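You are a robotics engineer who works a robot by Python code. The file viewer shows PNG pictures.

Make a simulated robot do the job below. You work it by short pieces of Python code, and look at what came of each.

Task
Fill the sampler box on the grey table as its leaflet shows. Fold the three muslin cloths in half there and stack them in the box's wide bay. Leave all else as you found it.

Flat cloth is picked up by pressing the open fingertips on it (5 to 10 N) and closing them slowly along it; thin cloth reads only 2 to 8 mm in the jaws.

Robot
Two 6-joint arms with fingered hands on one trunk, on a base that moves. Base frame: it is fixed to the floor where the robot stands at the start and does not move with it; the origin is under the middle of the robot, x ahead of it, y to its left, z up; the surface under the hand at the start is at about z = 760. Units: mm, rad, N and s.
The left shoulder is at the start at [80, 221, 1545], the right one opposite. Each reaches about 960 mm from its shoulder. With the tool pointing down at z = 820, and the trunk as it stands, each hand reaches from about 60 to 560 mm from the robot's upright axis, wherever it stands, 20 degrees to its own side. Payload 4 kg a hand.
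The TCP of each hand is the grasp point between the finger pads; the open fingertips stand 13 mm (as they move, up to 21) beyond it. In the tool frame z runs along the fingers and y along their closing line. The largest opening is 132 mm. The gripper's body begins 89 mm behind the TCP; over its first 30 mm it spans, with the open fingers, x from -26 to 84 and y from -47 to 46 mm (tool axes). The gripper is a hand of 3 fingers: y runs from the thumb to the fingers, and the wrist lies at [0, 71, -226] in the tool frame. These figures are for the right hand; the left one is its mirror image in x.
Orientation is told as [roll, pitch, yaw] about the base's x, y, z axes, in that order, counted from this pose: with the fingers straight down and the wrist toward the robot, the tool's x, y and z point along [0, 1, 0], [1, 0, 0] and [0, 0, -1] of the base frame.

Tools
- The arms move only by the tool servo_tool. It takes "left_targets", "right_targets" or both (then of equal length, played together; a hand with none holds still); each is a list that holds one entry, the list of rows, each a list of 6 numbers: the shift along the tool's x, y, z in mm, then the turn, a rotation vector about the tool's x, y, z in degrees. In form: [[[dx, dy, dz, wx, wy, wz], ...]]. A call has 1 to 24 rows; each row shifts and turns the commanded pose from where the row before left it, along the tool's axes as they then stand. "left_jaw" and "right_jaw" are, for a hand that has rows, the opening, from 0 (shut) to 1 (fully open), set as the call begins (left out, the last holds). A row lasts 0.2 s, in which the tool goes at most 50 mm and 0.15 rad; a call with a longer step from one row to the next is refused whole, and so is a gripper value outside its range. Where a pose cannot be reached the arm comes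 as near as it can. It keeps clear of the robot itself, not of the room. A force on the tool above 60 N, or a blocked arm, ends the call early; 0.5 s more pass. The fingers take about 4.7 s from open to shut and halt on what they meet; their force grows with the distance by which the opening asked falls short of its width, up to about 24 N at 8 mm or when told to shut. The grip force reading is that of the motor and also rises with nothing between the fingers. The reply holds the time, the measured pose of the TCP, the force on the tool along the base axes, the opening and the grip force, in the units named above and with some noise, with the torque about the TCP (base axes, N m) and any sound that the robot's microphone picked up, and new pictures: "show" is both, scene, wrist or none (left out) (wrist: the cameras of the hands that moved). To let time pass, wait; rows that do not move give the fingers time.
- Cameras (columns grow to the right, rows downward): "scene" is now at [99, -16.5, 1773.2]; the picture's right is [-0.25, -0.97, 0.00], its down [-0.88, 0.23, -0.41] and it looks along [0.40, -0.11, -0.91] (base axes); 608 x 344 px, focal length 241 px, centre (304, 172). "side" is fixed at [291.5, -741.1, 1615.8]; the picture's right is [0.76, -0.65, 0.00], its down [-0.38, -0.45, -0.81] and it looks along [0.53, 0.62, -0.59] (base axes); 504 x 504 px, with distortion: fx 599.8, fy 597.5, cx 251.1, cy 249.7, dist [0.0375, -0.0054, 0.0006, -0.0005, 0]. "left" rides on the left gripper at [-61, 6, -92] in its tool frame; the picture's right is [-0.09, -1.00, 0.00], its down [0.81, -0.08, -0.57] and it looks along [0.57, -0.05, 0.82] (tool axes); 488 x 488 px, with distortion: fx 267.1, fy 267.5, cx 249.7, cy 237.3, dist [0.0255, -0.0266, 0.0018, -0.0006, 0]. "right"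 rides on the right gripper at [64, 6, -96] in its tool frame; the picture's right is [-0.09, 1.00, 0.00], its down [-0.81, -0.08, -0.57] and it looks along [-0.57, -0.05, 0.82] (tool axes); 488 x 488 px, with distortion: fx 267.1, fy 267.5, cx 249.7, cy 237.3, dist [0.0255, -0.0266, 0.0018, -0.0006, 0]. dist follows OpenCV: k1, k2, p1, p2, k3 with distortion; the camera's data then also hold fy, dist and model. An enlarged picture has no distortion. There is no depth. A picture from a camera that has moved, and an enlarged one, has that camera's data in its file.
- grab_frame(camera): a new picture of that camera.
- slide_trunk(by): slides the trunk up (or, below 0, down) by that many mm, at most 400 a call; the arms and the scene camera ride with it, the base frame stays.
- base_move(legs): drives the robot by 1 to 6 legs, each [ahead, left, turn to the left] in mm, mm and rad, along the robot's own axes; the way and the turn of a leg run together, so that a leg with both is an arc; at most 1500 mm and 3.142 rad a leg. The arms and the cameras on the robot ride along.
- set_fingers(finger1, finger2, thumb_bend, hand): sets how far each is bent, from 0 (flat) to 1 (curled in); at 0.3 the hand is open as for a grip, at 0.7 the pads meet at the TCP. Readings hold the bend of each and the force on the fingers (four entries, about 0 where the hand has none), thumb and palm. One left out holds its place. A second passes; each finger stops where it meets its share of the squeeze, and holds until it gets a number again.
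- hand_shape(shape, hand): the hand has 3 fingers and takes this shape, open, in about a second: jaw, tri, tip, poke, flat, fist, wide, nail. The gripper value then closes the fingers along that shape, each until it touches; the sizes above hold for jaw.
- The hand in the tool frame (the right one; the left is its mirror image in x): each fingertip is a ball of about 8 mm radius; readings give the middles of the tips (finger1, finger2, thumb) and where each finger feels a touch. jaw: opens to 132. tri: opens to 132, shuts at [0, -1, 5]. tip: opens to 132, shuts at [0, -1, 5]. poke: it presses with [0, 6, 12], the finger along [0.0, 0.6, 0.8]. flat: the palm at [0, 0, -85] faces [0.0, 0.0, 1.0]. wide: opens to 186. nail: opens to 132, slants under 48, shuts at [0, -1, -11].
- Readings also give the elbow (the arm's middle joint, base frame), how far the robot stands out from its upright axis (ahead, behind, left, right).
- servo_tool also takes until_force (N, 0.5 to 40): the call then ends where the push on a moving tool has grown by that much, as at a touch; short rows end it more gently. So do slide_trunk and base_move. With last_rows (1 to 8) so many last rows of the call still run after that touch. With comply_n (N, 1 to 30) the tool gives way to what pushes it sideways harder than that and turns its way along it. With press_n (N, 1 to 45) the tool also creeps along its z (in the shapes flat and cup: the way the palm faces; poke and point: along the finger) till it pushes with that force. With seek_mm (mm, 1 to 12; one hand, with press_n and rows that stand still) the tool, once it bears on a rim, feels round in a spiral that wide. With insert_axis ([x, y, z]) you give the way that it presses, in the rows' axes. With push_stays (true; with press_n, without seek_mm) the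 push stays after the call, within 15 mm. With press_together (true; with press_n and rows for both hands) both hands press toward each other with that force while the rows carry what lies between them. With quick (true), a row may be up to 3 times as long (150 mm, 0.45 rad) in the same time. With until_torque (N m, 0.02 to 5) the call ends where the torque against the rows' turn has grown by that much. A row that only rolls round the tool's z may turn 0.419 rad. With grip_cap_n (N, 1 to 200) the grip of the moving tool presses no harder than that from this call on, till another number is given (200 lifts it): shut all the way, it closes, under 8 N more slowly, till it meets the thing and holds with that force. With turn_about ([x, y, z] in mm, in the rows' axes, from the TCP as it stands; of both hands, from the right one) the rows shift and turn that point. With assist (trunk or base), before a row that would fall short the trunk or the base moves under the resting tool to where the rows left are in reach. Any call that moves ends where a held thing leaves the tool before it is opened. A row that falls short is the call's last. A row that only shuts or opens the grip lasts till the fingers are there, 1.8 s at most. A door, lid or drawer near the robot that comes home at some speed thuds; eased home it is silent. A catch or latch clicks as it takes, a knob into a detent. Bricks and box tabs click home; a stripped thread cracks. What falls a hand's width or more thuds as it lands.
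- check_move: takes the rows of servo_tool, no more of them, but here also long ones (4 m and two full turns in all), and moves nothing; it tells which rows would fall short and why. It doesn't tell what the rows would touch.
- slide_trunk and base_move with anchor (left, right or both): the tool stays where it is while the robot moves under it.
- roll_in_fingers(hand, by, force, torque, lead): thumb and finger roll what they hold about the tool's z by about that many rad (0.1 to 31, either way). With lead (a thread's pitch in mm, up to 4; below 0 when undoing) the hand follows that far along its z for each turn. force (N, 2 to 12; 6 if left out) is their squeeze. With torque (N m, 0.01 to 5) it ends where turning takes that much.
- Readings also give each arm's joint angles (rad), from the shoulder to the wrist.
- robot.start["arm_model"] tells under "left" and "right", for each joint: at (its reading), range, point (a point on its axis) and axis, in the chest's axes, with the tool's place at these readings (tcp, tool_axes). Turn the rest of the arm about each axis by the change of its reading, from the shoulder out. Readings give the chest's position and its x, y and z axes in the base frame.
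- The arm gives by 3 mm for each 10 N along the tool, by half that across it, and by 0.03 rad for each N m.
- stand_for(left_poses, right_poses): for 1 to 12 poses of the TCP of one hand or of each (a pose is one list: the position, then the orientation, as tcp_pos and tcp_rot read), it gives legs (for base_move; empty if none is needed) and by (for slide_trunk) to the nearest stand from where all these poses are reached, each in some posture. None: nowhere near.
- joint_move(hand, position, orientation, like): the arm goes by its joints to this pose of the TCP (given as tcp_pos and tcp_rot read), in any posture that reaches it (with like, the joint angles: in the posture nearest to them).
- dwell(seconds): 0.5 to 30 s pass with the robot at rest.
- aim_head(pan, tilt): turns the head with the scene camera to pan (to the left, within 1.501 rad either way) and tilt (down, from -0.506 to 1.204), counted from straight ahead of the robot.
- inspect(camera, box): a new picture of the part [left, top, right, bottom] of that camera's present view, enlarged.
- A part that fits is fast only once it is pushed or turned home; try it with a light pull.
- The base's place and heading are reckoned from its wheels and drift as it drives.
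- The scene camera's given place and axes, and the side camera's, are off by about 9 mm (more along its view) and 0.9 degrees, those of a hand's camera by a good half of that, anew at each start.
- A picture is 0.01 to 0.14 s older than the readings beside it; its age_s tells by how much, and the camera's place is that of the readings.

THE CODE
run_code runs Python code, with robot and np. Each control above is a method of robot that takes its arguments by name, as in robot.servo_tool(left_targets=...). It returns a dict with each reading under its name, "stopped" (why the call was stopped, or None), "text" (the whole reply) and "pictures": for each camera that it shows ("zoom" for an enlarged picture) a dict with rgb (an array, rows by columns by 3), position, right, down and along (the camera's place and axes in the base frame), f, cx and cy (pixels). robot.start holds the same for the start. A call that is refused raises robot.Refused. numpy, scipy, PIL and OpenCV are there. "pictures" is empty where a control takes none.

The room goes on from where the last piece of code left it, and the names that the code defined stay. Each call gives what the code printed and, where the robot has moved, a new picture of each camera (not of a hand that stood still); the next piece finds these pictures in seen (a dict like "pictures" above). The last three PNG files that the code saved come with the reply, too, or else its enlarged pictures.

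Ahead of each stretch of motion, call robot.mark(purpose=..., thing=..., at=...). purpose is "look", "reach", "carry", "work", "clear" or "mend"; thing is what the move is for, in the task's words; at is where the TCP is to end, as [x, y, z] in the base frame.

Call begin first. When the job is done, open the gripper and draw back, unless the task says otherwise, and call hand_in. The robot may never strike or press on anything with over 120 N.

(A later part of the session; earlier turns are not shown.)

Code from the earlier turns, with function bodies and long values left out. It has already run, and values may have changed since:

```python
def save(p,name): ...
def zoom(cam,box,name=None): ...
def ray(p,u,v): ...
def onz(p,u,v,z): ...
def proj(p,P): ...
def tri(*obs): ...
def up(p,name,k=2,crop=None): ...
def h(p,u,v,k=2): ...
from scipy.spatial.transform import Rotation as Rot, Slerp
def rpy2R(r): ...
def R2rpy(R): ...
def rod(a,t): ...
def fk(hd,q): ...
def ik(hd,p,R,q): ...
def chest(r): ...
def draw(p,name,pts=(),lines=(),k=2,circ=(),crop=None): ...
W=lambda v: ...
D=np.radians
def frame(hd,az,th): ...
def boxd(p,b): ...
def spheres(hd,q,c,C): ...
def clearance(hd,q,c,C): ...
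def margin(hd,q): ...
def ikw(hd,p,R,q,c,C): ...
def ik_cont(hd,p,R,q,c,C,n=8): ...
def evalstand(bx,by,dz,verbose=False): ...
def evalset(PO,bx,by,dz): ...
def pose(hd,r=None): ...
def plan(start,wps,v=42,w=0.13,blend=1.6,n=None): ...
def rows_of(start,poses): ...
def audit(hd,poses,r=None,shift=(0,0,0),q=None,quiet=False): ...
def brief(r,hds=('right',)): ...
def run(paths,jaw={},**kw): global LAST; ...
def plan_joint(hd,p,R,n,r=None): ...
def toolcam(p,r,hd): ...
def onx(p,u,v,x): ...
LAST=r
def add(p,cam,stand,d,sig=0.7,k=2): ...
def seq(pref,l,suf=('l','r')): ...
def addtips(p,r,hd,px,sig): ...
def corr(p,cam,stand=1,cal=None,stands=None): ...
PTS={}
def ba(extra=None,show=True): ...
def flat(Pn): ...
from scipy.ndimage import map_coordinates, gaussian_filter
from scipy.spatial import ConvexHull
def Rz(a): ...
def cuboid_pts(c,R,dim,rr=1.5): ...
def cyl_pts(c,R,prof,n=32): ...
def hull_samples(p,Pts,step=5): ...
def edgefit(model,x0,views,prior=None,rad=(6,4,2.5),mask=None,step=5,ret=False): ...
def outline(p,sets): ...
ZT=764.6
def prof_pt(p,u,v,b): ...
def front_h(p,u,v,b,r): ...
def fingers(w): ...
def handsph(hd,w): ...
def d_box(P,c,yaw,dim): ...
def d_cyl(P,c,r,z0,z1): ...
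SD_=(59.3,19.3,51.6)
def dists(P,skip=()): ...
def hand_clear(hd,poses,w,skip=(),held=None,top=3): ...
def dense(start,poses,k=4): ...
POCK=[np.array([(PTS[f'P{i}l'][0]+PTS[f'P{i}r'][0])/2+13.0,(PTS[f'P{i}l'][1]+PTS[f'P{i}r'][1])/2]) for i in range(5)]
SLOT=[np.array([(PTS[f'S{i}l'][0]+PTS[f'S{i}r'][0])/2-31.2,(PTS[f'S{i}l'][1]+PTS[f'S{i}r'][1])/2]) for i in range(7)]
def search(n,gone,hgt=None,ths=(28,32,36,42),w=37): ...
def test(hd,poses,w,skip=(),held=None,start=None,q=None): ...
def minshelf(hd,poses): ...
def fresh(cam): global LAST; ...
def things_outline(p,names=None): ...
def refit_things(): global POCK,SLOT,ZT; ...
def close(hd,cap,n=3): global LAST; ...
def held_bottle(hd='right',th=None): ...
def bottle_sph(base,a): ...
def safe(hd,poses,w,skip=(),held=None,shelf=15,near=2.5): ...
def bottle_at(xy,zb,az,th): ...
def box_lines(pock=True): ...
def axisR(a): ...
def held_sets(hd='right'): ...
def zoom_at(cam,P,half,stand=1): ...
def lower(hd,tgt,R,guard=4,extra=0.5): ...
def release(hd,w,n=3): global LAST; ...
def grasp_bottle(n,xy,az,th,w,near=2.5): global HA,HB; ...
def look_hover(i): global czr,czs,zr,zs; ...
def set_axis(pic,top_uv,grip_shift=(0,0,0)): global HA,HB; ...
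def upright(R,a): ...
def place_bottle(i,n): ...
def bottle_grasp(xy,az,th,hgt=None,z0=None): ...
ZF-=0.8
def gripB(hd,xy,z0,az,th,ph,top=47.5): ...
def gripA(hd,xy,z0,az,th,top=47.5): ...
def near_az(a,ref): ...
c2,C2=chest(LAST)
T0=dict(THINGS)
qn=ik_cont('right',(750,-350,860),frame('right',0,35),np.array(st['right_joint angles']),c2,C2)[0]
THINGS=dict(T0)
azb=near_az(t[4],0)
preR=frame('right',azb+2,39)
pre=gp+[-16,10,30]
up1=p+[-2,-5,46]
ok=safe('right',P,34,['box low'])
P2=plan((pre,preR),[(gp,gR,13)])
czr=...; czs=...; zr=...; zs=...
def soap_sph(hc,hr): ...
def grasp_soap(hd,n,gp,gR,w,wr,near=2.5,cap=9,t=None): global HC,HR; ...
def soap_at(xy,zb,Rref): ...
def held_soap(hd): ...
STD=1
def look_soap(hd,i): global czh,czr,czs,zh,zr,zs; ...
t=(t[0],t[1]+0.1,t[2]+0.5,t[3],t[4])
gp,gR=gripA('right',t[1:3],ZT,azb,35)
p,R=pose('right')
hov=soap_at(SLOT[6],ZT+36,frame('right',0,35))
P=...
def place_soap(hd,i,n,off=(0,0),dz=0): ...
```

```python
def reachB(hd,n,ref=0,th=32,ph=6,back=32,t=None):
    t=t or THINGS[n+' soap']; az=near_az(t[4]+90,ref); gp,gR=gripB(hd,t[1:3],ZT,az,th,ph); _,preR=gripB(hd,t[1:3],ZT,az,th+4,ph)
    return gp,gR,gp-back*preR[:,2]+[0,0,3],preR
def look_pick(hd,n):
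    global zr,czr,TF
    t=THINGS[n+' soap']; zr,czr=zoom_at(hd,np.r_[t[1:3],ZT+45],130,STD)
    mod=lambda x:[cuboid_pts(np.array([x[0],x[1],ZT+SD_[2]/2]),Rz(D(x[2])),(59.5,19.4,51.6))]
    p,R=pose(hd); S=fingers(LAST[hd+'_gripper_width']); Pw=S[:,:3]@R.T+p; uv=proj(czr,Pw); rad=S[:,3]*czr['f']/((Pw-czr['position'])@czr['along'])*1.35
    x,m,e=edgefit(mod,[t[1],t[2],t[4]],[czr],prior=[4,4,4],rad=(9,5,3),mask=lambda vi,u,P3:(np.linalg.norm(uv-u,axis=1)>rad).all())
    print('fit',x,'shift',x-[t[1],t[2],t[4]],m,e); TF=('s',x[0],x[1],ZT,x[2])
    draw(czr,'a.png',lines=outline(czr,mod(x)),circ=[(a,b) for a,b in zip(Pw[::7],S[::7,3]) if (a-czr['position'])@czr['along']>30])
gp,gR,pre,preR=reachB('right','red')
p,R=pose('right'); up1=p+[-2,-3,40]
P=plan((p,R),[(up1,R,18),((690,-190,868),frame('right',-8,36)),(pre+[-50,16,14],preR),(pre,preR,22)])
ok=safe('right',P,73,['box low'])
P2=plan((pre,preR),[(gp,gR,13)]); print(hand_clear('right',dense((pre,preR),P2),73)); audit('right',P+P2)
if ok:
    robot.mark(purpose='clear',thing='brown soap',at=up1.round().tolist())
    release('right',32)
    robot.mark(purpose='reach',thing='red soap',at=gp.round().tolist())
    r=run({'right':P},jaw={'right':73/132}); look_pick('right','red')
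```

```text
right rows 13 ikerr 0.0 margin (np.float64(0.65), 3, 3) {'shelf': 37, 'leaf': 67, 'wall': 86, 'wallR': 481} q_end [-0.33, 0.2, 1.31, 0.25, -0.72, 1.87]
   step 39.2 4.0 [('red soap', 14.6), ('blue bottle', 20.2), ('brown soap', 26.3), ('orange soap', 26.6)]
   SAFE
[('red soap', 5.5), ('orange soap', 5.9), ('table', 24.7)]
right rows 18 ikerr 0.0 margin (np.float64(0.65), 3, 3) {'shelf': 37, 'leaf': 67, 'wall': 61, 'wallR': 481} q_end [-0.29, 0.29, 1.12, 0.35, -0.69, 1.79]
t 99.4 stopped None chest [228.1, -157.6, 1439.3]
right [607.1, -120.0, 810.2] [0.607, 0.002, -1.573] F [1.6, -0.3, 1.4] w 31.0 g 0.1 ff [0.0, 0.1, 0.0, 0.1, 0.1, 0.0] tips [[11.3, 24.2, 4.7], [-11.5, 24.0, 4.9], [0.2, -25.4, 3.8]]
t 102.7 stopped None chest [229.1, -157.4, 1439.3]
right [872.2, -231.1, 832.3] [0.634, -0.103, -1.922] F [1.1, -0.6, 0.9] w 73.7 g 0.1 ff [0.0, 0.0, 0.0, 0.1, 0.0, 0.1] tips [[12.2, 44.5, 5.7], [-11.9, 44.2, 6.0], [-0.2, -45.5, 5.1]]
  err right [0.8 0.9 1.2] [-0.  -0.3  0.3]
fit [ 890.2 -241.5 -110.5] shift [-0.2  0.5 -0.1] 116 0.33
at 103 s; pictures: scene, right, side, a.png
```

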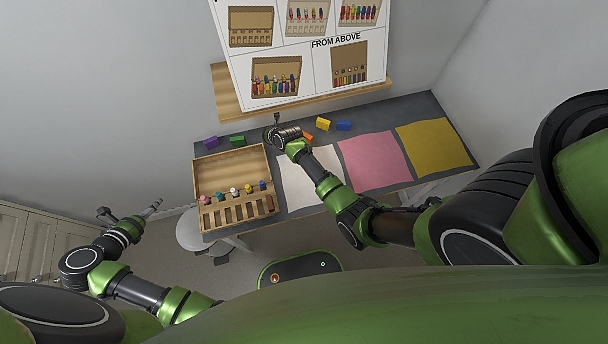

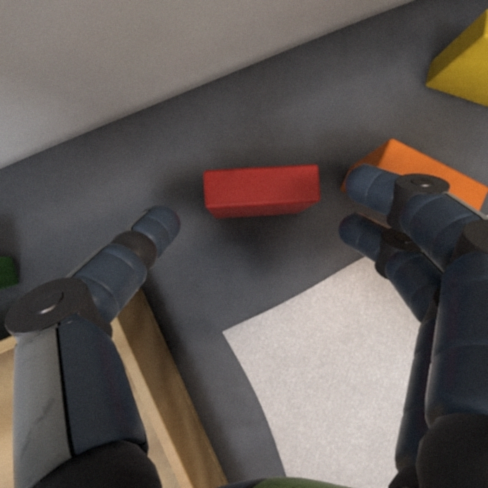

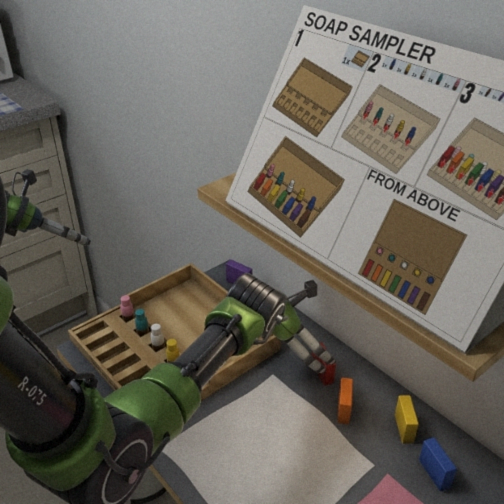

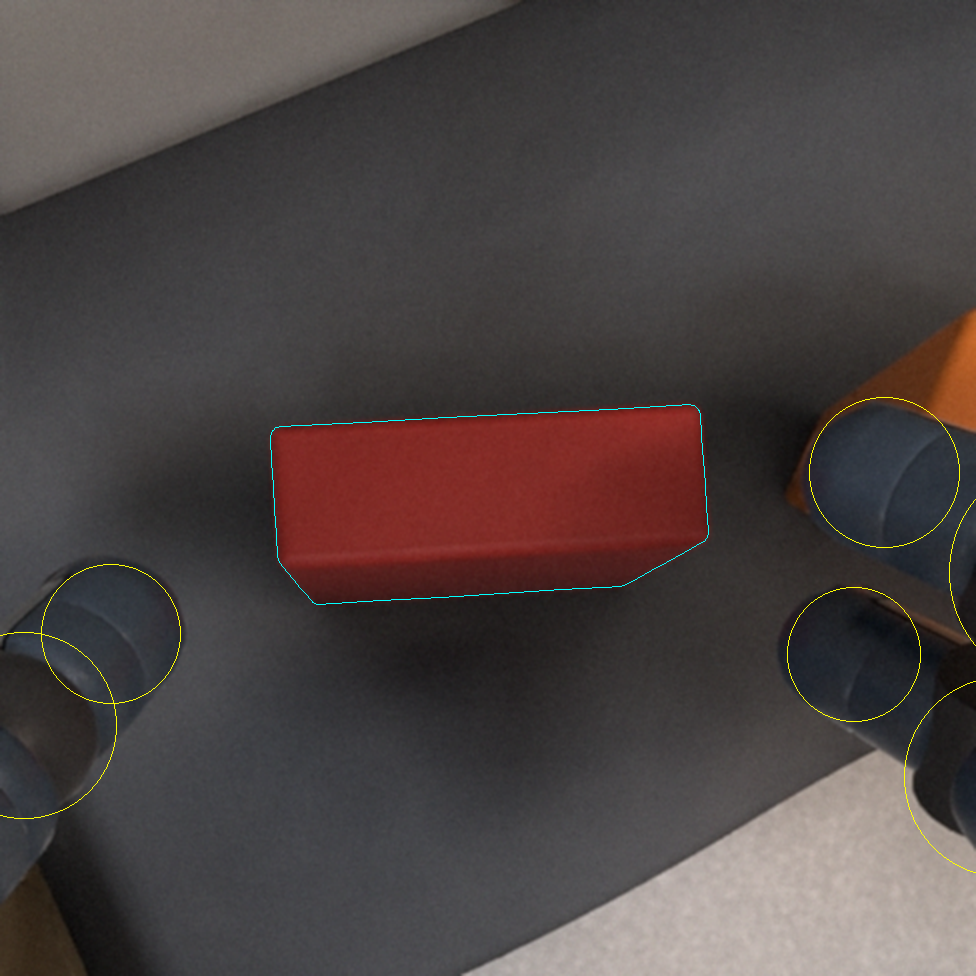

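```python
tcn=corr(toolcam(seen['right'],LAST,'right'),'right',None); print('j2',onx(tcn,421.5,181.5,22.5),'thumb knuckle',onx(tcn,49,300,12),'model',fingers(73.7)[[6,13,48,55]])
def carryB(n,i,w=60):
    p,R=pose('right'); hov=soap_at(SLOT[i],ZT+36,frame('right',90,32)); w_=Rot.from_matrix(hov[1]@R.T).as_rotvec(); Rt=lambda t:Rot.from_rotvec(t*w_).as_matrix()@R
    a=np.array([790,min(p[1],-235)+10,842.]); b=np.array([625,min(SLOT[i][1]-70,-130),880.])
    P=plan((p,R),[(p+[-8,0,16],R,14),(a,Rt(0.12),32),(b,Rt(0.72),45),(hov[0]+[-2,-12,32],Rt(0.99)),(hov[0],hov[1],18)],w=0.14)
    if safe('right',P,w,[n+' soap','table'],soap_sph(HC,HR)):
        robot.mark(purpose='carry',thing=n+' soap',at=(hov[0]-[0,0,30]).round().tolist())
        r=run({'right':P}); look_soap('right',i)
gp,gR,_,_=reachB('right','red',t=TF)
grasp_soap('right','red',gp,gR,73.7,(52,63),t=TF)
carryB('red',0)
```

```text
j2 [ 22.5  51.8 -19. ] thumb knuckle [ 12.  -57.6 -50.2] model [[ 12.3  52.5 -18.9  10.5]
 [ 12.3  50.6 -50.1  11.5]
 [  0.  -50.7 -13.8  10. ]
 [  0.  -54.5 -50.1  12.5]]
right rows 5 ikerr 0.0 margin (np.float64(1.1), 3, 4) {'shelf': 37, 'leaf': 68, 'wall': 62, 'wallR': 580} q_end [-0.29, 0.28, 1.13, 0.34, -0.69, 1.8]
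   step 11.2 1.4 [('red soap', 5.4), ('orange soap', 6.0), ('table', 24.6), ('box back', 32.7)]
   SAFE
t 104.1 stopped None chest [229.6, -157.4, 1439.3]
right [887.5, -240.5, 802.2] [0.557, -0.106, -1.929] F [1.5, -0.5, 1.0] w 73.7 g 0.0 ff [0.0, 0.1, 0.0, 0.0, 0.0, 0.0] tips [[12.2, 44.5, 5.7], [-11.9, 44.2, 6.0], [-0.2, -45.5, 5.1]]
  err right [-0.4  0.  -0.1] [-0.   0.1 -0. ]
t 105.6 stopped None chest [229.5, -157.4, 1439.2]
right [887.4, -240.6, 802.1] [0.557, -0.106, -1.929] F [1.0, -0.5, 1.0] w 55.9 g 9.1 ff [4.6, 4.2, 0.0, 0.0, 8.7, 0.1] tips [[12.0, 36.1, 5.3], [-11.6, 34.8, 4.8], [0.2, -35.7, 4.1]]
  > right_touch: [[12.4, 29.4, 4.3], [-11.1, 28.9, 4.4], [-0.6, -31.4, 4.3]]
HC [-5.5 -1.7 14.4]
right rows 22 ikerr 0.0 margin (np.float64(0.31), 5, 13) {'shelf': 35, 'leaf': 66, 'wall': 64, 'wallR': 538} q_end [-0.82, 0.41, 1.06, 0.77, -1.59, 0.54]
   step 41.2 7.9 [('box low', 6.9), ('orange soap', 10.7), ('brown soap', 11.6), ('pink bottle', 14.1)]
   SAFE
t 110.4 stopped None chest [229.2, -156.4, 1439.3]
right [611.4, 118.2, 838.4] [0.562, -0.105, -0.003] F [-0.3, 0.5, -0.1] w 55.9 g 8.6 ff [4.6, 4.2, 0.0, 0.0, 8.8, 0.1] tips [[12.0, 36.1, 5.3], [-11.6, 34.8, 4.8], [0.2, -35.7, 4.1]]
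  > right_touch: [[11.6, 29.9, 3.8], [-11.4, 29.0, 4.9], [-0.2, -31.3, 4.6]]
  err right [1.2 0.9 0.3] [ 0.3  0.1 -0.3]
centre-slot [1.2 1. ]
at 110 s; pictures: scene, right, side, a.png, b.png, c.png
```

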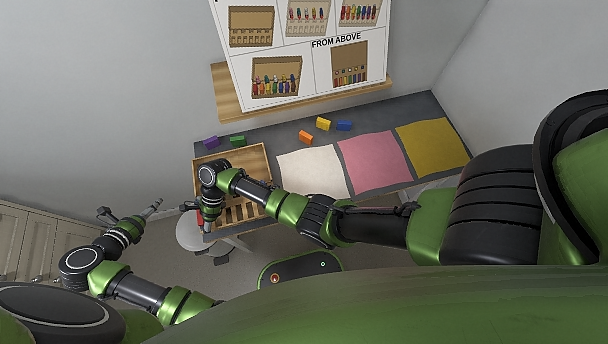

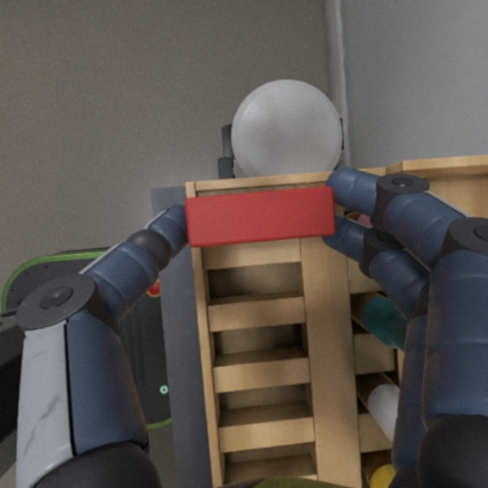

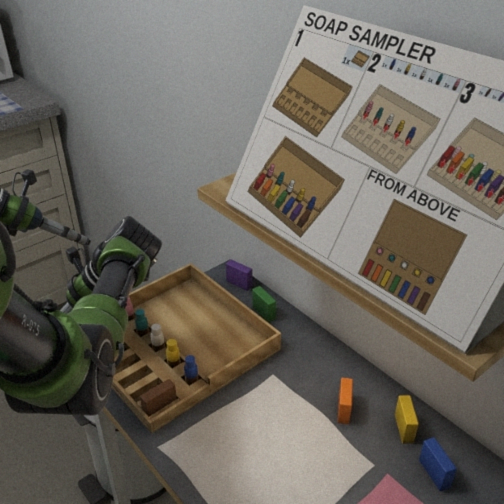

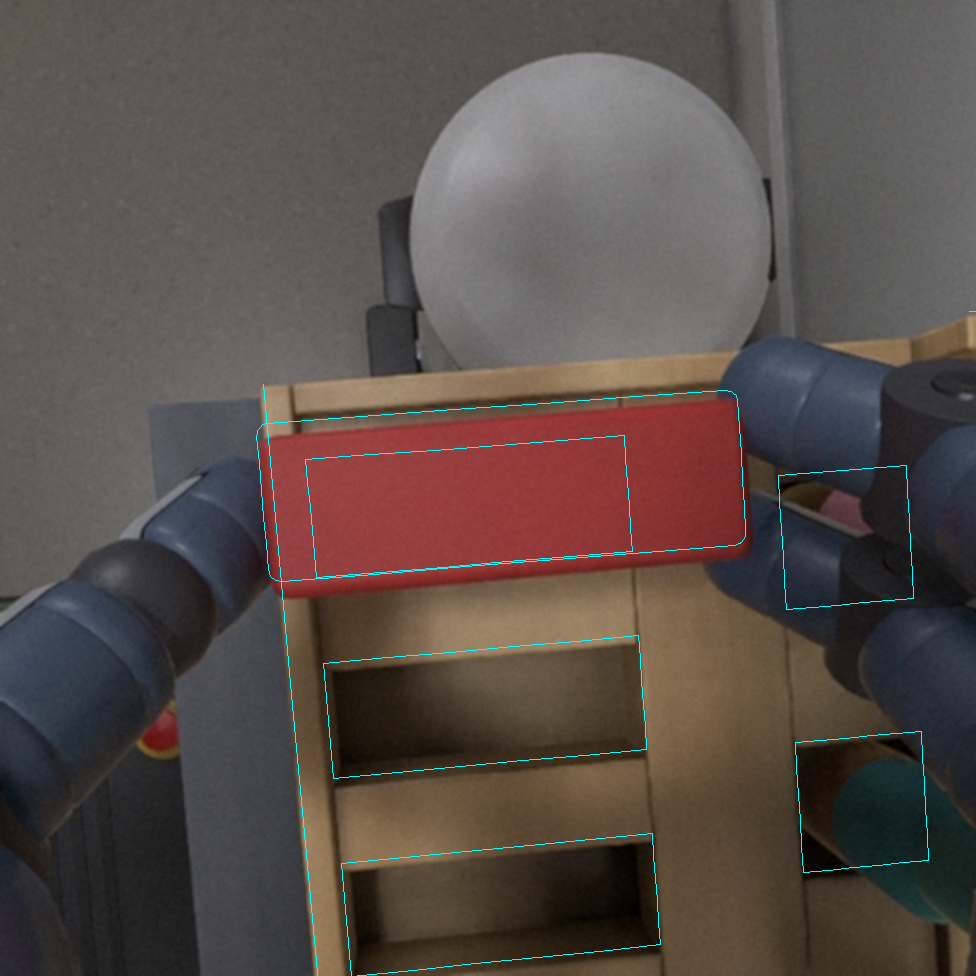

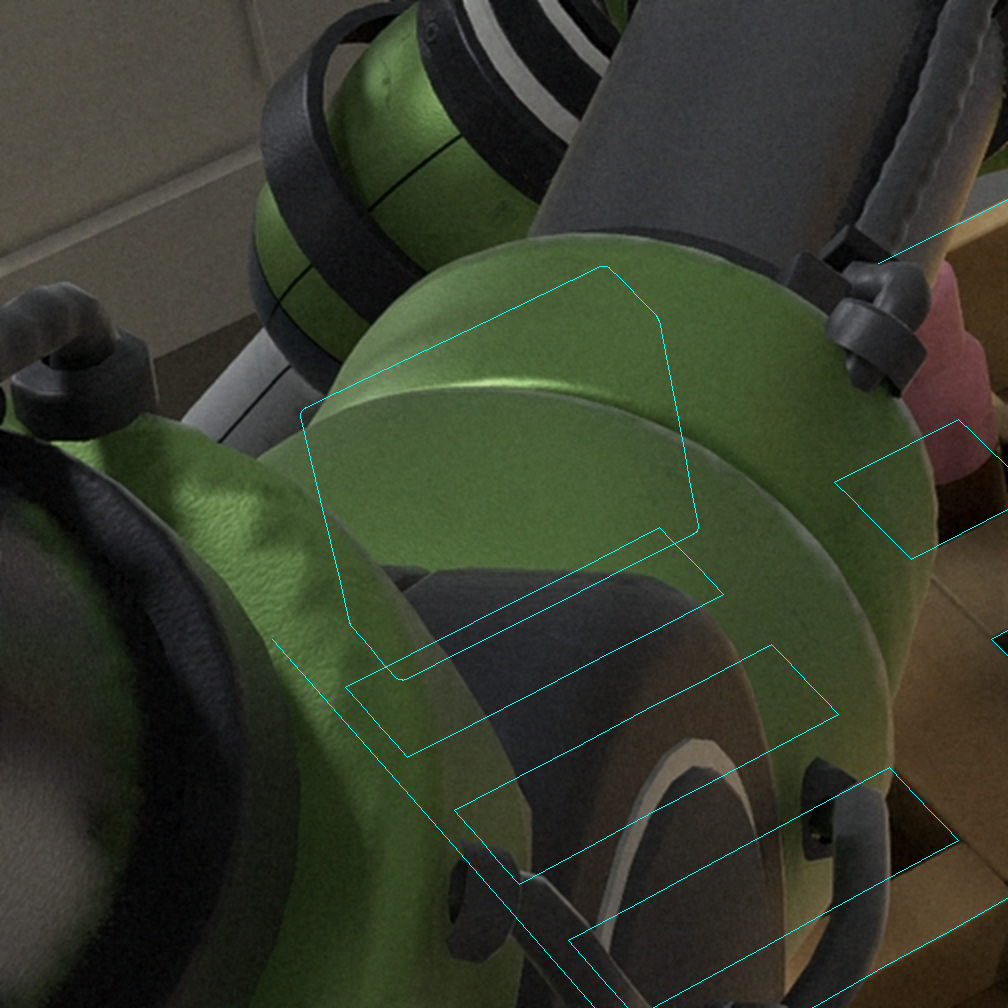

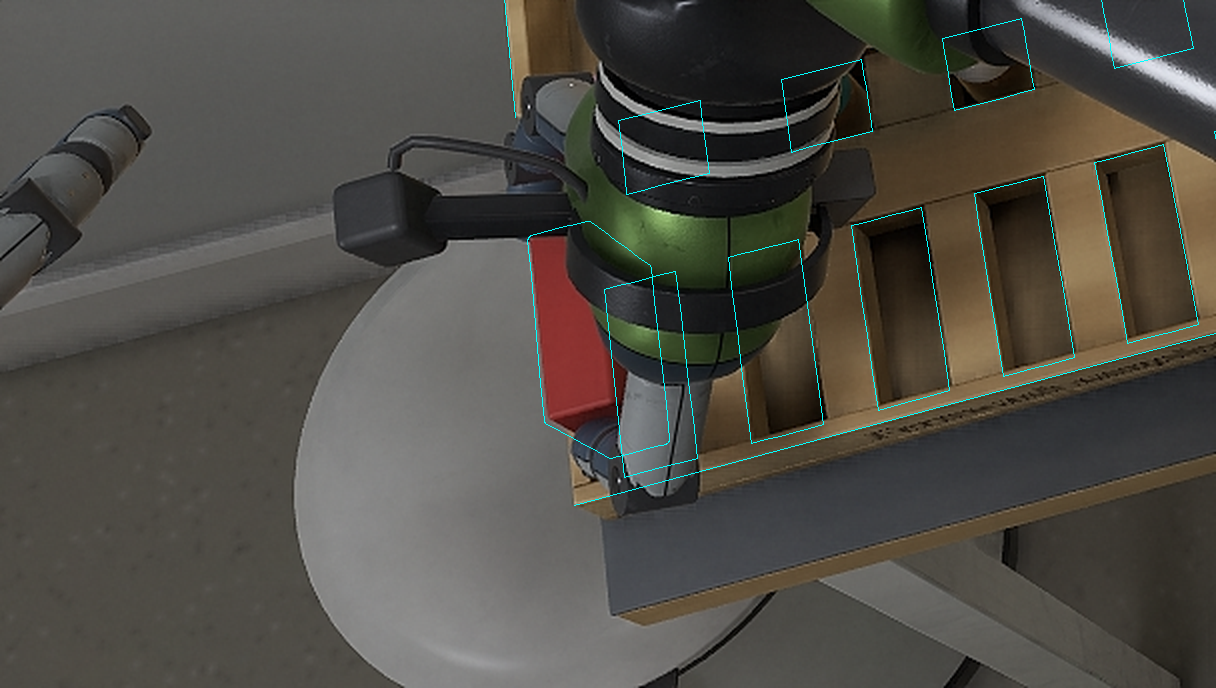

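```python
p,R=pose('right'); c=p+R@HC
zl,czl=zoom_at('left',c,110); draw(czl,'a.png',lines=box_lines()+outline(czl,held_soap('right')))
zh,czh=zoom_at('scene',c+[0,0,-5],14); draw(czh,'b.png',lines=outline(czh,held_soap('right')))
zr2,czr2=zoom_at('right',c+[0,0,20],90); draw(czr2,'c.png',lines=outline(czr2,held_soap('right')))
print(czr2['position']-c)
```

```text
[ -9.8  -4.6 131.5]
at 110 s; pictures: a.png, b.png, c.png
```

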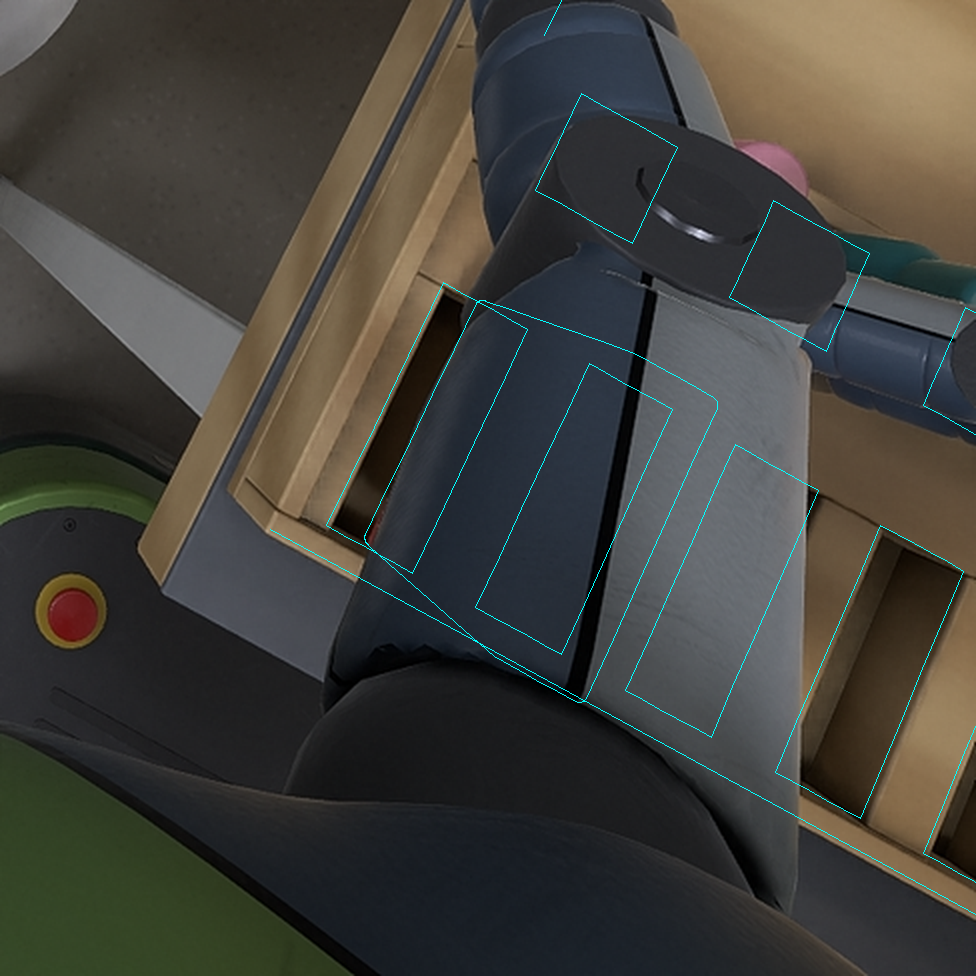

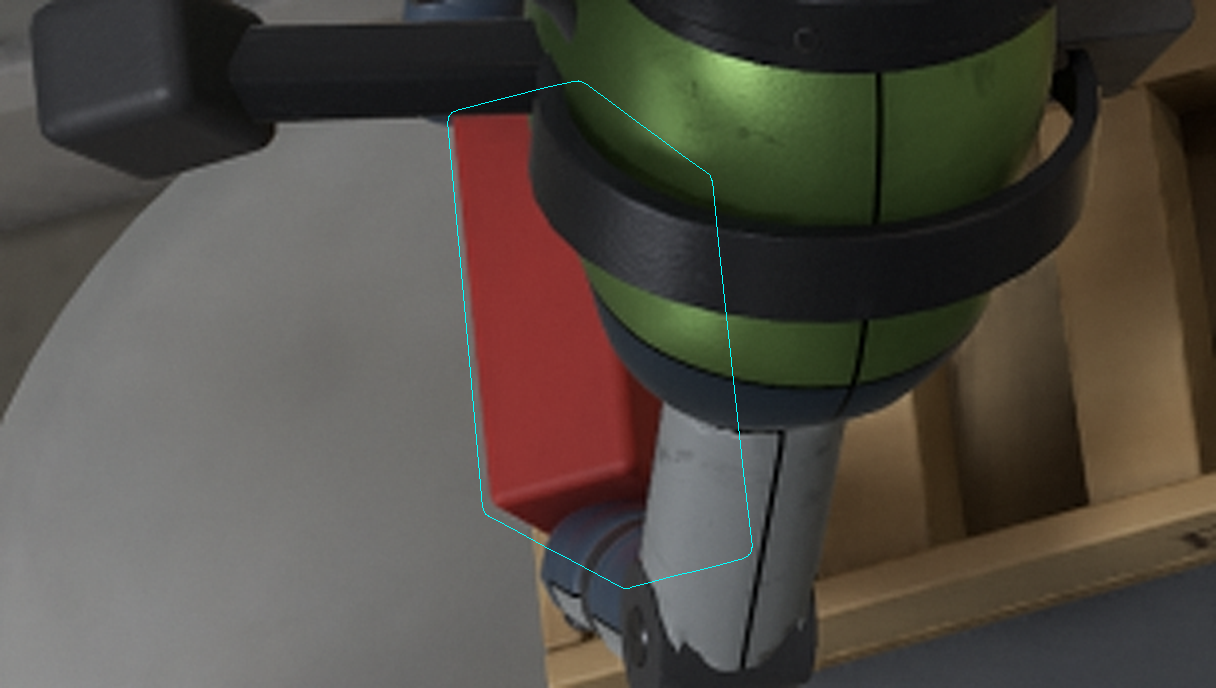

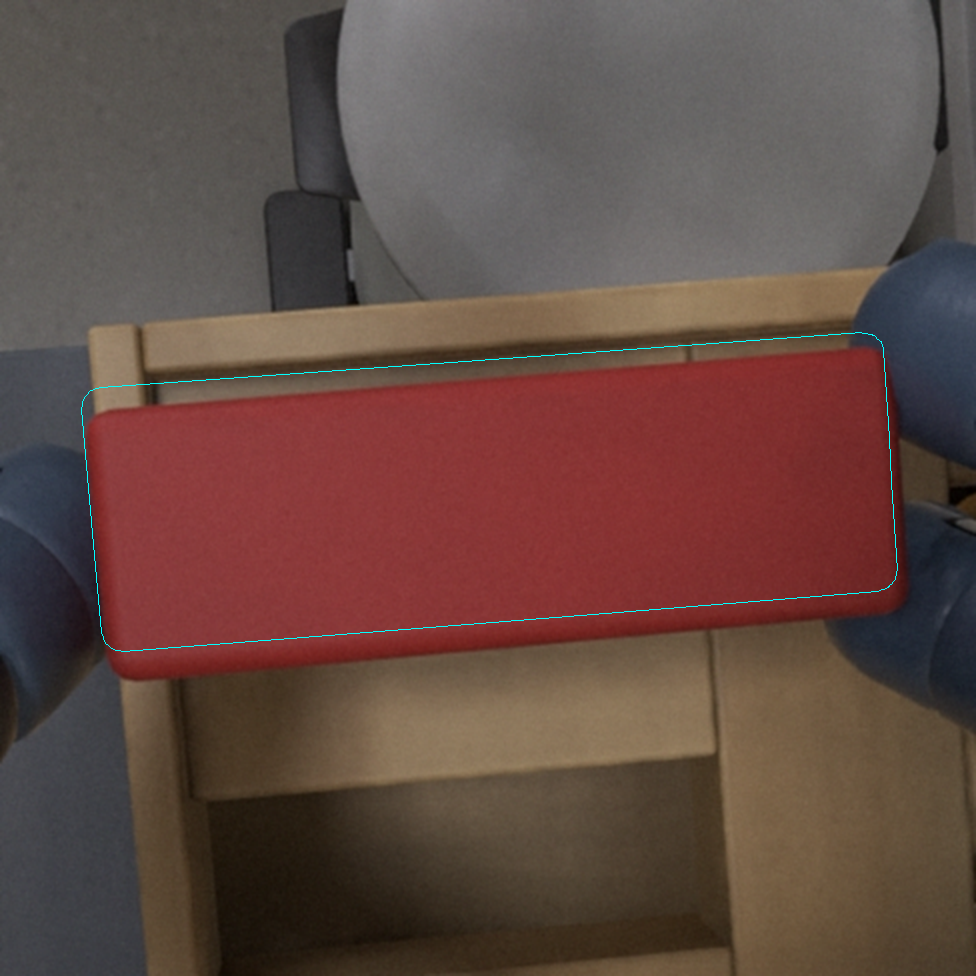

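```python
def fit_place(hd,i,pic=None):
    """refits the held soap and the box's offset in one picture of the hand camera"""
    global HC,HR,BOFF
    p,R=pose(hd); c=p+R@HC; z=pic or zoom_at(hd,c+[0,0,-20],170,STD)[1]; zi=PTS['P2l'][2]
    S=fingers(LAST[hd+'_gripper_width']+3); Pw=S[:,:3]@R.T+p; dep=(Pw-z['position'])@z['along']; k=dep>25; uv=proj(z,Pw[k]); rad=S[k,3]*z['f']/dep[k]*1.45
    free=lambda u:(np.linalg.norm(uv-u,axis=1)>rad).all()
    g=c+[0,0,SD_[2]/2]
    mod=lambda x:[cuboid_pts(c+[x[0],x[1],0],Rz(D(x[2]))@R@HR,(59.5,19.4,51.6))]
    x,m,e=edgefit(mod,[0,0,0],[z],prior=[3,3,3],rad=(10,6,3),mask=lambda vi,u,P3:(np.linalg.norm(uv-u,axis=1)>rad*0.75).all())
    print('soap shift',x,m,e); HC=HC+R.T@[x[0],x[1],0]; HR=R.T@Rz(D(x[2]))@R@HR
    occ=[ConvexHull(proj(z,s)) for s in held_soap(hd)]+[ConvexHull(proj(dict(z,dist=None),cuboid_pts(np.array([t[1],t[2],t[3]+26]),np.eye(3),SD_))) for n,t in THINGS.items() if t[0]=='s' and t[1]<700]
    rect=lambda s,o:np.array([[s[0]+o[0]+a,s[1]+o[1]+b,zi] for a,b in((-31.2,-11.45),(31.2,-11.45),(31.2,11.45),(-31.2,11.45))])
    mb=lambda o:[rect(s,o) for s in SLOT if abs(s[1]-c[1])<130]
    msk=lambda vi,u,P3:P3[0]>583 and free(u) and all((hh.equations[:,:2]@u+hh.equations[:,2]).max()>6 for hh in occ)
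    o,m,e=edgefit(mb,[0,0],[z],prior=[2,2],rad=(6,4,2.5),mask=msk,step=3); print('box offset',o,m,e); BOFF=o
    draw(z,'a.png',lines=outline(z,mb(o)+held_soap(hd)))
    print('soap - slot',(p+R@HC)[:2]-SLOT[i]-o)
fit_place('right',0)
```

```text
soap shift [-0.1  1.1  0.2] 44 0.08
box offset [ 0.1 -1.6] 241 0.41
soap - slot [1.  3.6]
at 110 s; pictures: a.png
```

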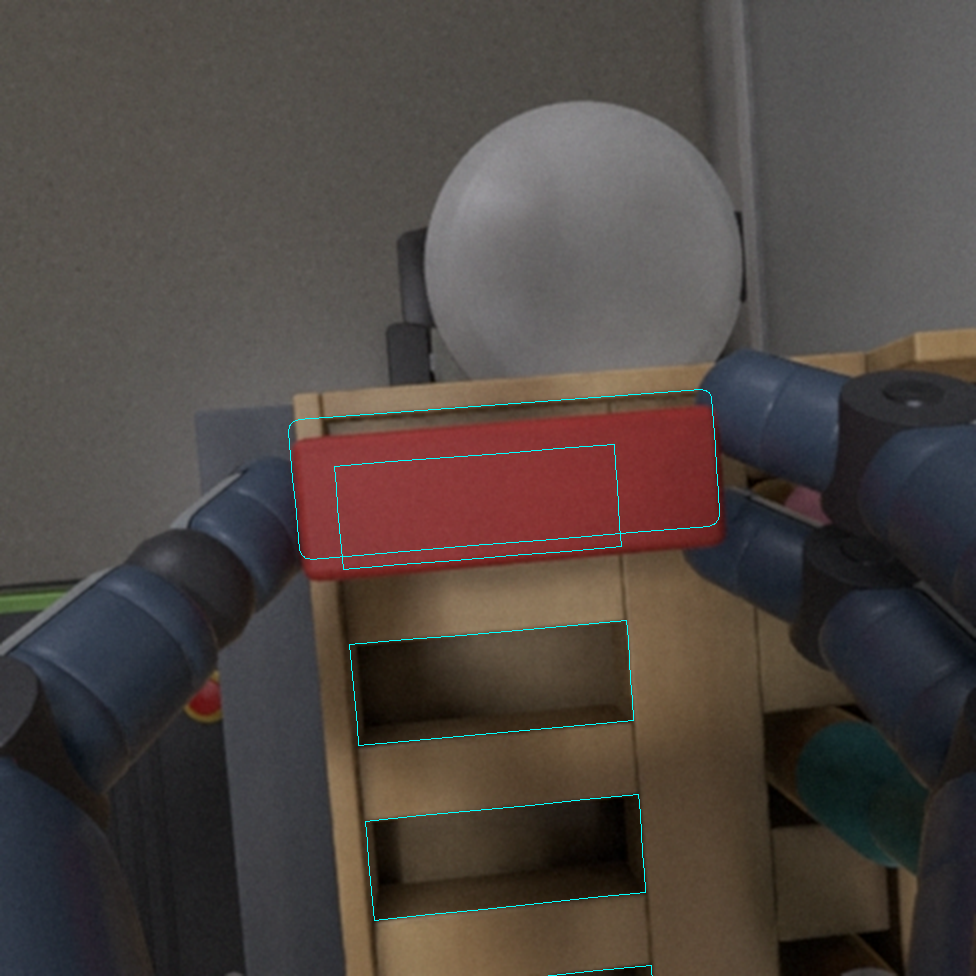

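```python
def chroma_pic(z,P):
    im=gaussian_filter(np.asarray(z['rgb'],float),(0.7,0.7,0))+4; ch=im/im.sum(2,keepdims=True); u,v=proj(z,P)[0].round().astype(int)
    ref=np.median(ch[v-6:v+7,u-6:u+7].reshape(-1,3),0); d=np.linalg.norm(ch-ref,axis=2); s=np.clip((0.135-d)/0.09,0,1)*200
    return dict(z,rgb=np.repeat(s[:,:,None],3,2))
def fit_place(hd,i,pic=None):
    global HC,HR,BOFF,ZP
    p,R=pose(hd); c=p+R@HC; z=pic or zoom_at(hd,c+[0,0,-20],170,STD)[1]; zi=PTS['P2l'][2]; ZP=z
    S=fingers(LAST[hd+'_gripper_width']+3); Pw=S[:,:3]@R.T+p; dep=(Pw-z['position'])@z['along']; k=dep>25; uv=proj(z,Pw[k]); rad=S[k,3]*z['f']/dep[k]*1.45
    free=lambda u:(np.linalg.norm(uv-u,axis=1)>rad).all()
    mod=lambda x:[cuboid_pts(c+[x[0],x[1],0],Rz(D(x[2]))@R@HR,(59.5,19.4,51.6))]
    x,m,e=edgefit(mod,[0,0,0],[chroma_pic(z,c+[0,0,25])],prior=[3,3,3],rad=(16,8,4),step=3)
    print('soap shift',x,m,e); HC=HC+R.T@[x[0],x[1],0]; HR=R.T@Rz(D(x[2]))@R@HR
    occ=[ConvexHull(proj(z,s)) for s in held_soap(hd)]+[ConvexHull(proj(dict(z,dist=None),cuboid_pts(np.array([t[1],t[2],t[3]+26]),np.eye(3),SD_))) for n,t in THINGS.items() if t[0]=='s' and t[1]<700]
    rect=lambda s,o:np.array([[s[0]+o[0]+a,s[1]+o[1]+b,zi] for a,b in((-31.2,-11.45),(31.2,-11.45),(31.2,11.45),(-31.2,11.45))])
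    mb=lambda o:[rect(s,o) for s in SLOT if abs(s[1]-c[1])<130]
    msk=lambda vi,u,P3:P3[0]>583 and free(u) and all((hh.equations[:,:2]@u+hh.equations[:,2]).max()>6 for hh in occ)
    o,m,e=edgefit(mb,[0,0],[z],prior=[2,2],rad=(6,4,2.5),mask=msk,step=3); print('box offset',o,m,e); BOFF=o
    draw(z,'a.png',lines=outline(z,mb(o)+held_soap(hd)))
    print('soap - slot',(p+R@HC)[:2]-SLOT[i]-o)
p,R=pose('right'); HC=HC-R.T@[-0.1,1.1,0]
fit_place('right',0)
```

```text
soap shift [ 0.2 -1.7  0.2] 184 0.89
box offset [ 0.1 -1.5] 206 0.41
soap - slot [1.3 0.8]
at 110 s; pictures: a.png
```

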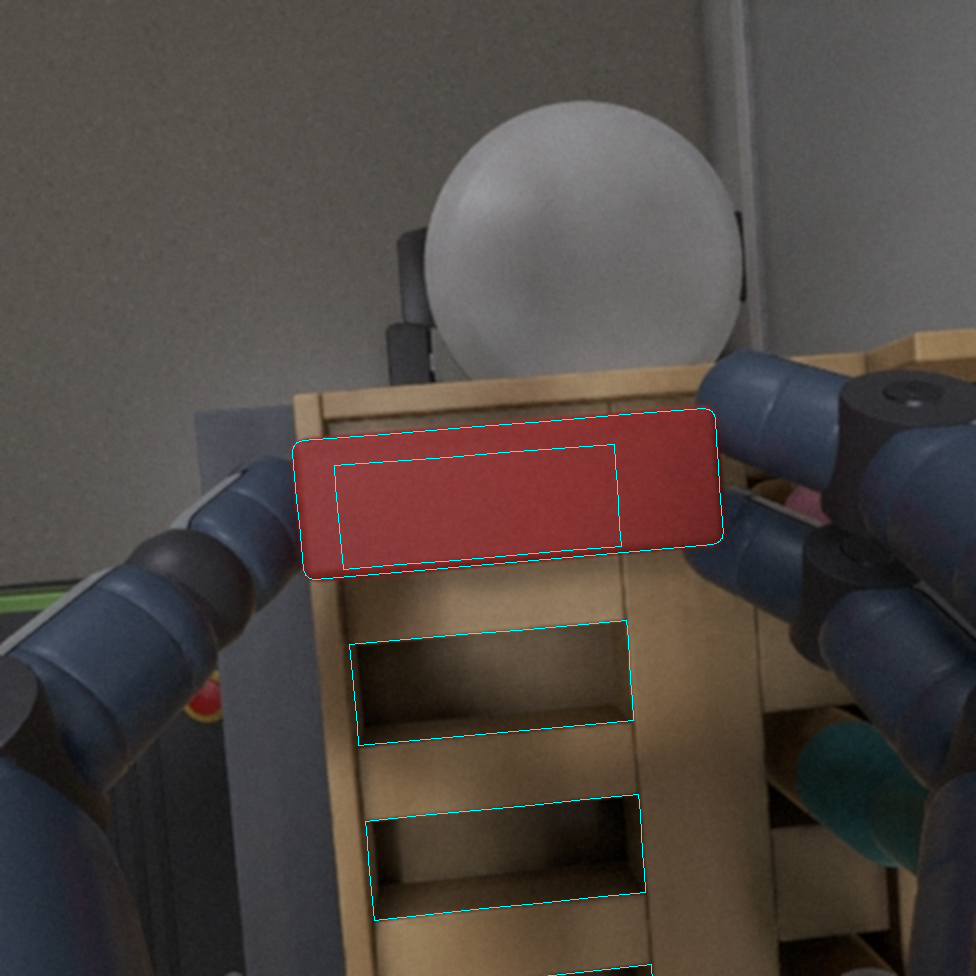

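```python
r=place_soap('right',0,'red',BOFF)
```

```text
[ -1.3  -0.7 -30.3] [('box low', 5.1), ('pink bottle', 5.5), ('teal bottle', 22.3)]
t 112.4 stopped None chest [229.1, -156.5, 1439.3]
right [609.9, 117.4, 807.6] [0.55, -0.108, -0.004] F [0.1, 0.1, 0.7] w 55.9 g 9.1 ff [4.7, 4.4, 0.0, 0.1, 9.1, 0.0] tips [[12.0, 36.1, 5.3], [-11.6, 34.8, 4.8], [0.2, -35.7, 4.1]]
  > right_touch: [[11.7, 29.8, 3.9], [-10.5, 28.6, 4.5], [-0.4, -31.2, 4.2]]
  err right [-0.2 -0.1  0. ] [-0.4 -0.1  0. ]
base [610.1 118.5 766.5] [610.1 120.2] 767.0349883576232
at 112 s; pictures: scene, right, side, a.png
```

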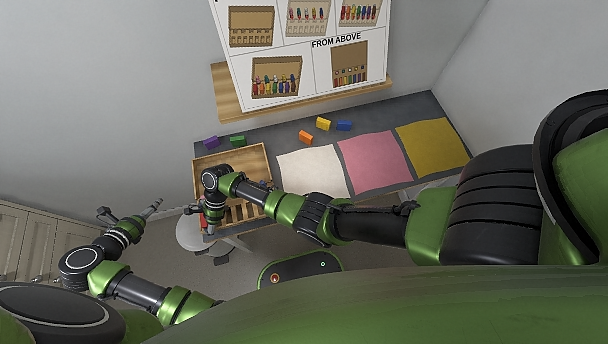

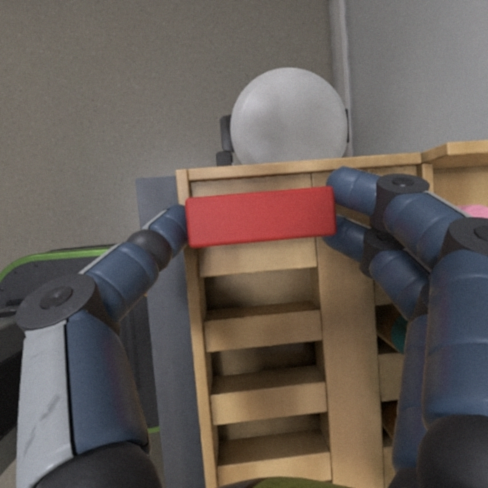

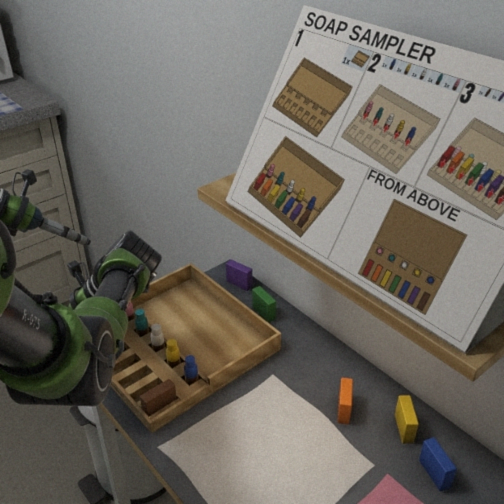

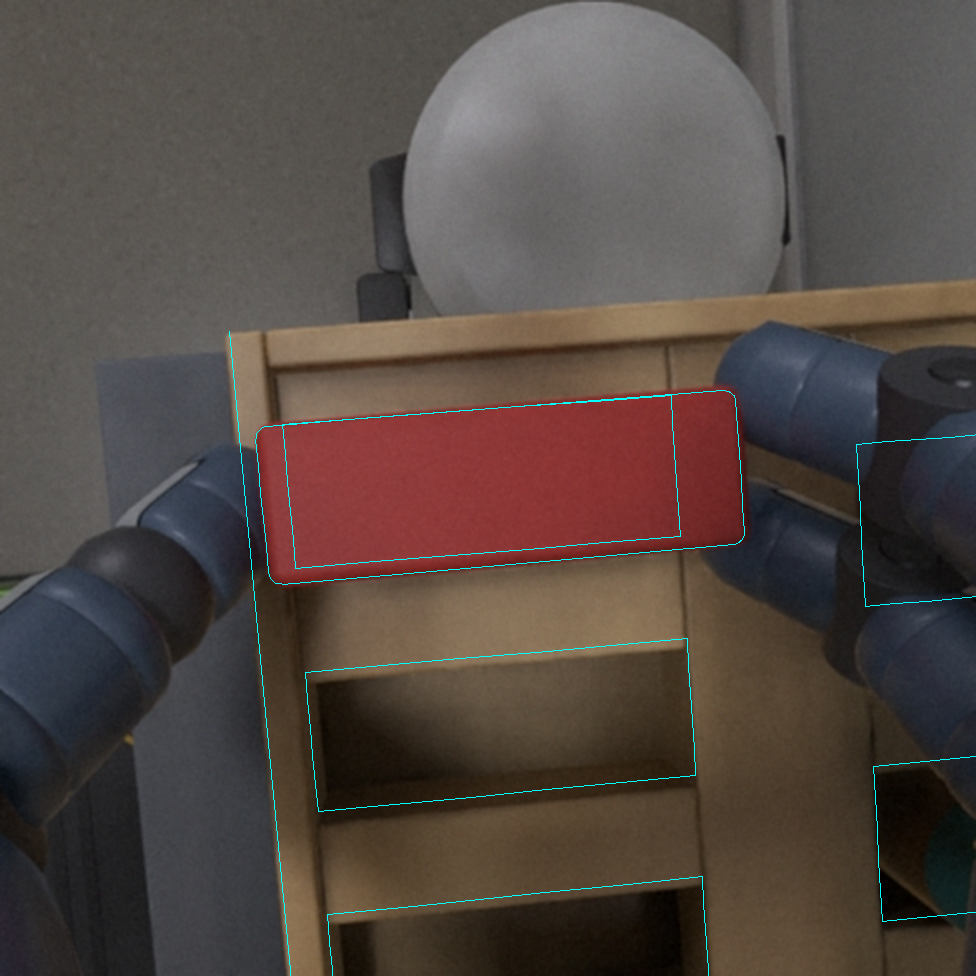

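```python
def next_soap(prev,n,ref=0):
    gp,gR,pre,preR=reachB('right',n,ref)
    p,R=pose('right'); up1=p+[-3,0,40]; w_=Rot.from_matrix(preR@R.T).as_rotvec(); Rt=lambda t:Rot.from_rotvec(t*w_).as_matrix()@R
    mid=np.array([640,min(p[1]-110,-120),872.]); ap=pre-45*np.r_[preR[:2,2]/np.linalg.norm(preR[:2,2]),0]+[0,0,12]
    P=plan((p,R),[(up1,R,18),(mid,Rt(0.4),45),(ap,Rt(0.95)),(pre,preR,22)],w=0.14)
    ok=safe('right',P,69,['box low'])
    P2=plan((pre,preR),[(gp,gR,13)]); print(hand_clear('right',dense((pre,preR),P2),69)); audit('right',P+P2)
    if ok:
        robot.mark(purpose='clear',thing=prev+' soap',at=up1.round().tolist())
        release('right',69)
        robot.mark(purpose='reach',thing=n+' soap',at=gp.round().tolist())
        r=run({'right':P}); look_pick('right',n)
        zs,czs=zoom_at('side',np.r_[SLOT[2],ZT+30],75); draw(czs,'b.png',lines=things_outline(czs,[k for k in THINGS if 'soap' in k]))
next_soap('red','orange')
```

```text
right rows 23 ikerr 0.0 margin (np.float64(0.36), 6, 22) {'shelf': 40, 'leaf': 70, 'wall': 108, 'wallR': 523} q_end [-0.32, 0.17, 1.35, -0.31, -0.74, 2.64]
   step 33.8 7.8 [('red soap', 3.5), ('pink bottle', 5.7), ('orange soap', 13.1), ('blue bottle', 13.5)]
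   SAFE
[('orange soap', 3.5), ('table', 24.9), ('yellow soap', 76.3)]
right rows 28 ikerr 0.0 margin (np.float64(0.36), 6, 22) {'shelf': 40, 'leaf': 70, 'wall': 92, 'wallR': 523} q_end [-0.26, 0.21, 1.23, -0.19, -0.68, 2.56]
t 114.0 stopped None chest [229.1, -156.4, 1439.3]
right [609.9, 117.5, 807.6] [0.55, -0.11, -0.004] F [-0.3, 0.1, 0.5] w 68.4 g 0.0 ff [0.0, 0.1, 0.1, 0.1, 0.0, 0.0] tips [[12.0, 42.5, 4.9], [-12.4, 41.8, 4.9], [0.1, -43.2, 3.7]]
t 119.1 stopped None chest [229.3, -157.4, 1439.3]
right [847.2, -308.9, 829.2] [0.628, -0.108, -2.442] F [1.0, -0.6, 0.7] w 68.6 g 0.0 ff [0.1, 0.1, 0.0, 0.0, 0.0, 0.0] tips [[12.0, 42.5, 4.9], [-12.4, 41.8, 4.9], [0.1, -43.2, 3.7]]
  err right [ 1.6 -0.5 -1.9] [-0.1  0.2  0.1]
fit [ 857.6 -325.9 -140.2] shift [ 0.5  0.7 -0.2] 118 0.51
at 119 s; pictures: scene, right, side, a.png, b.png
```

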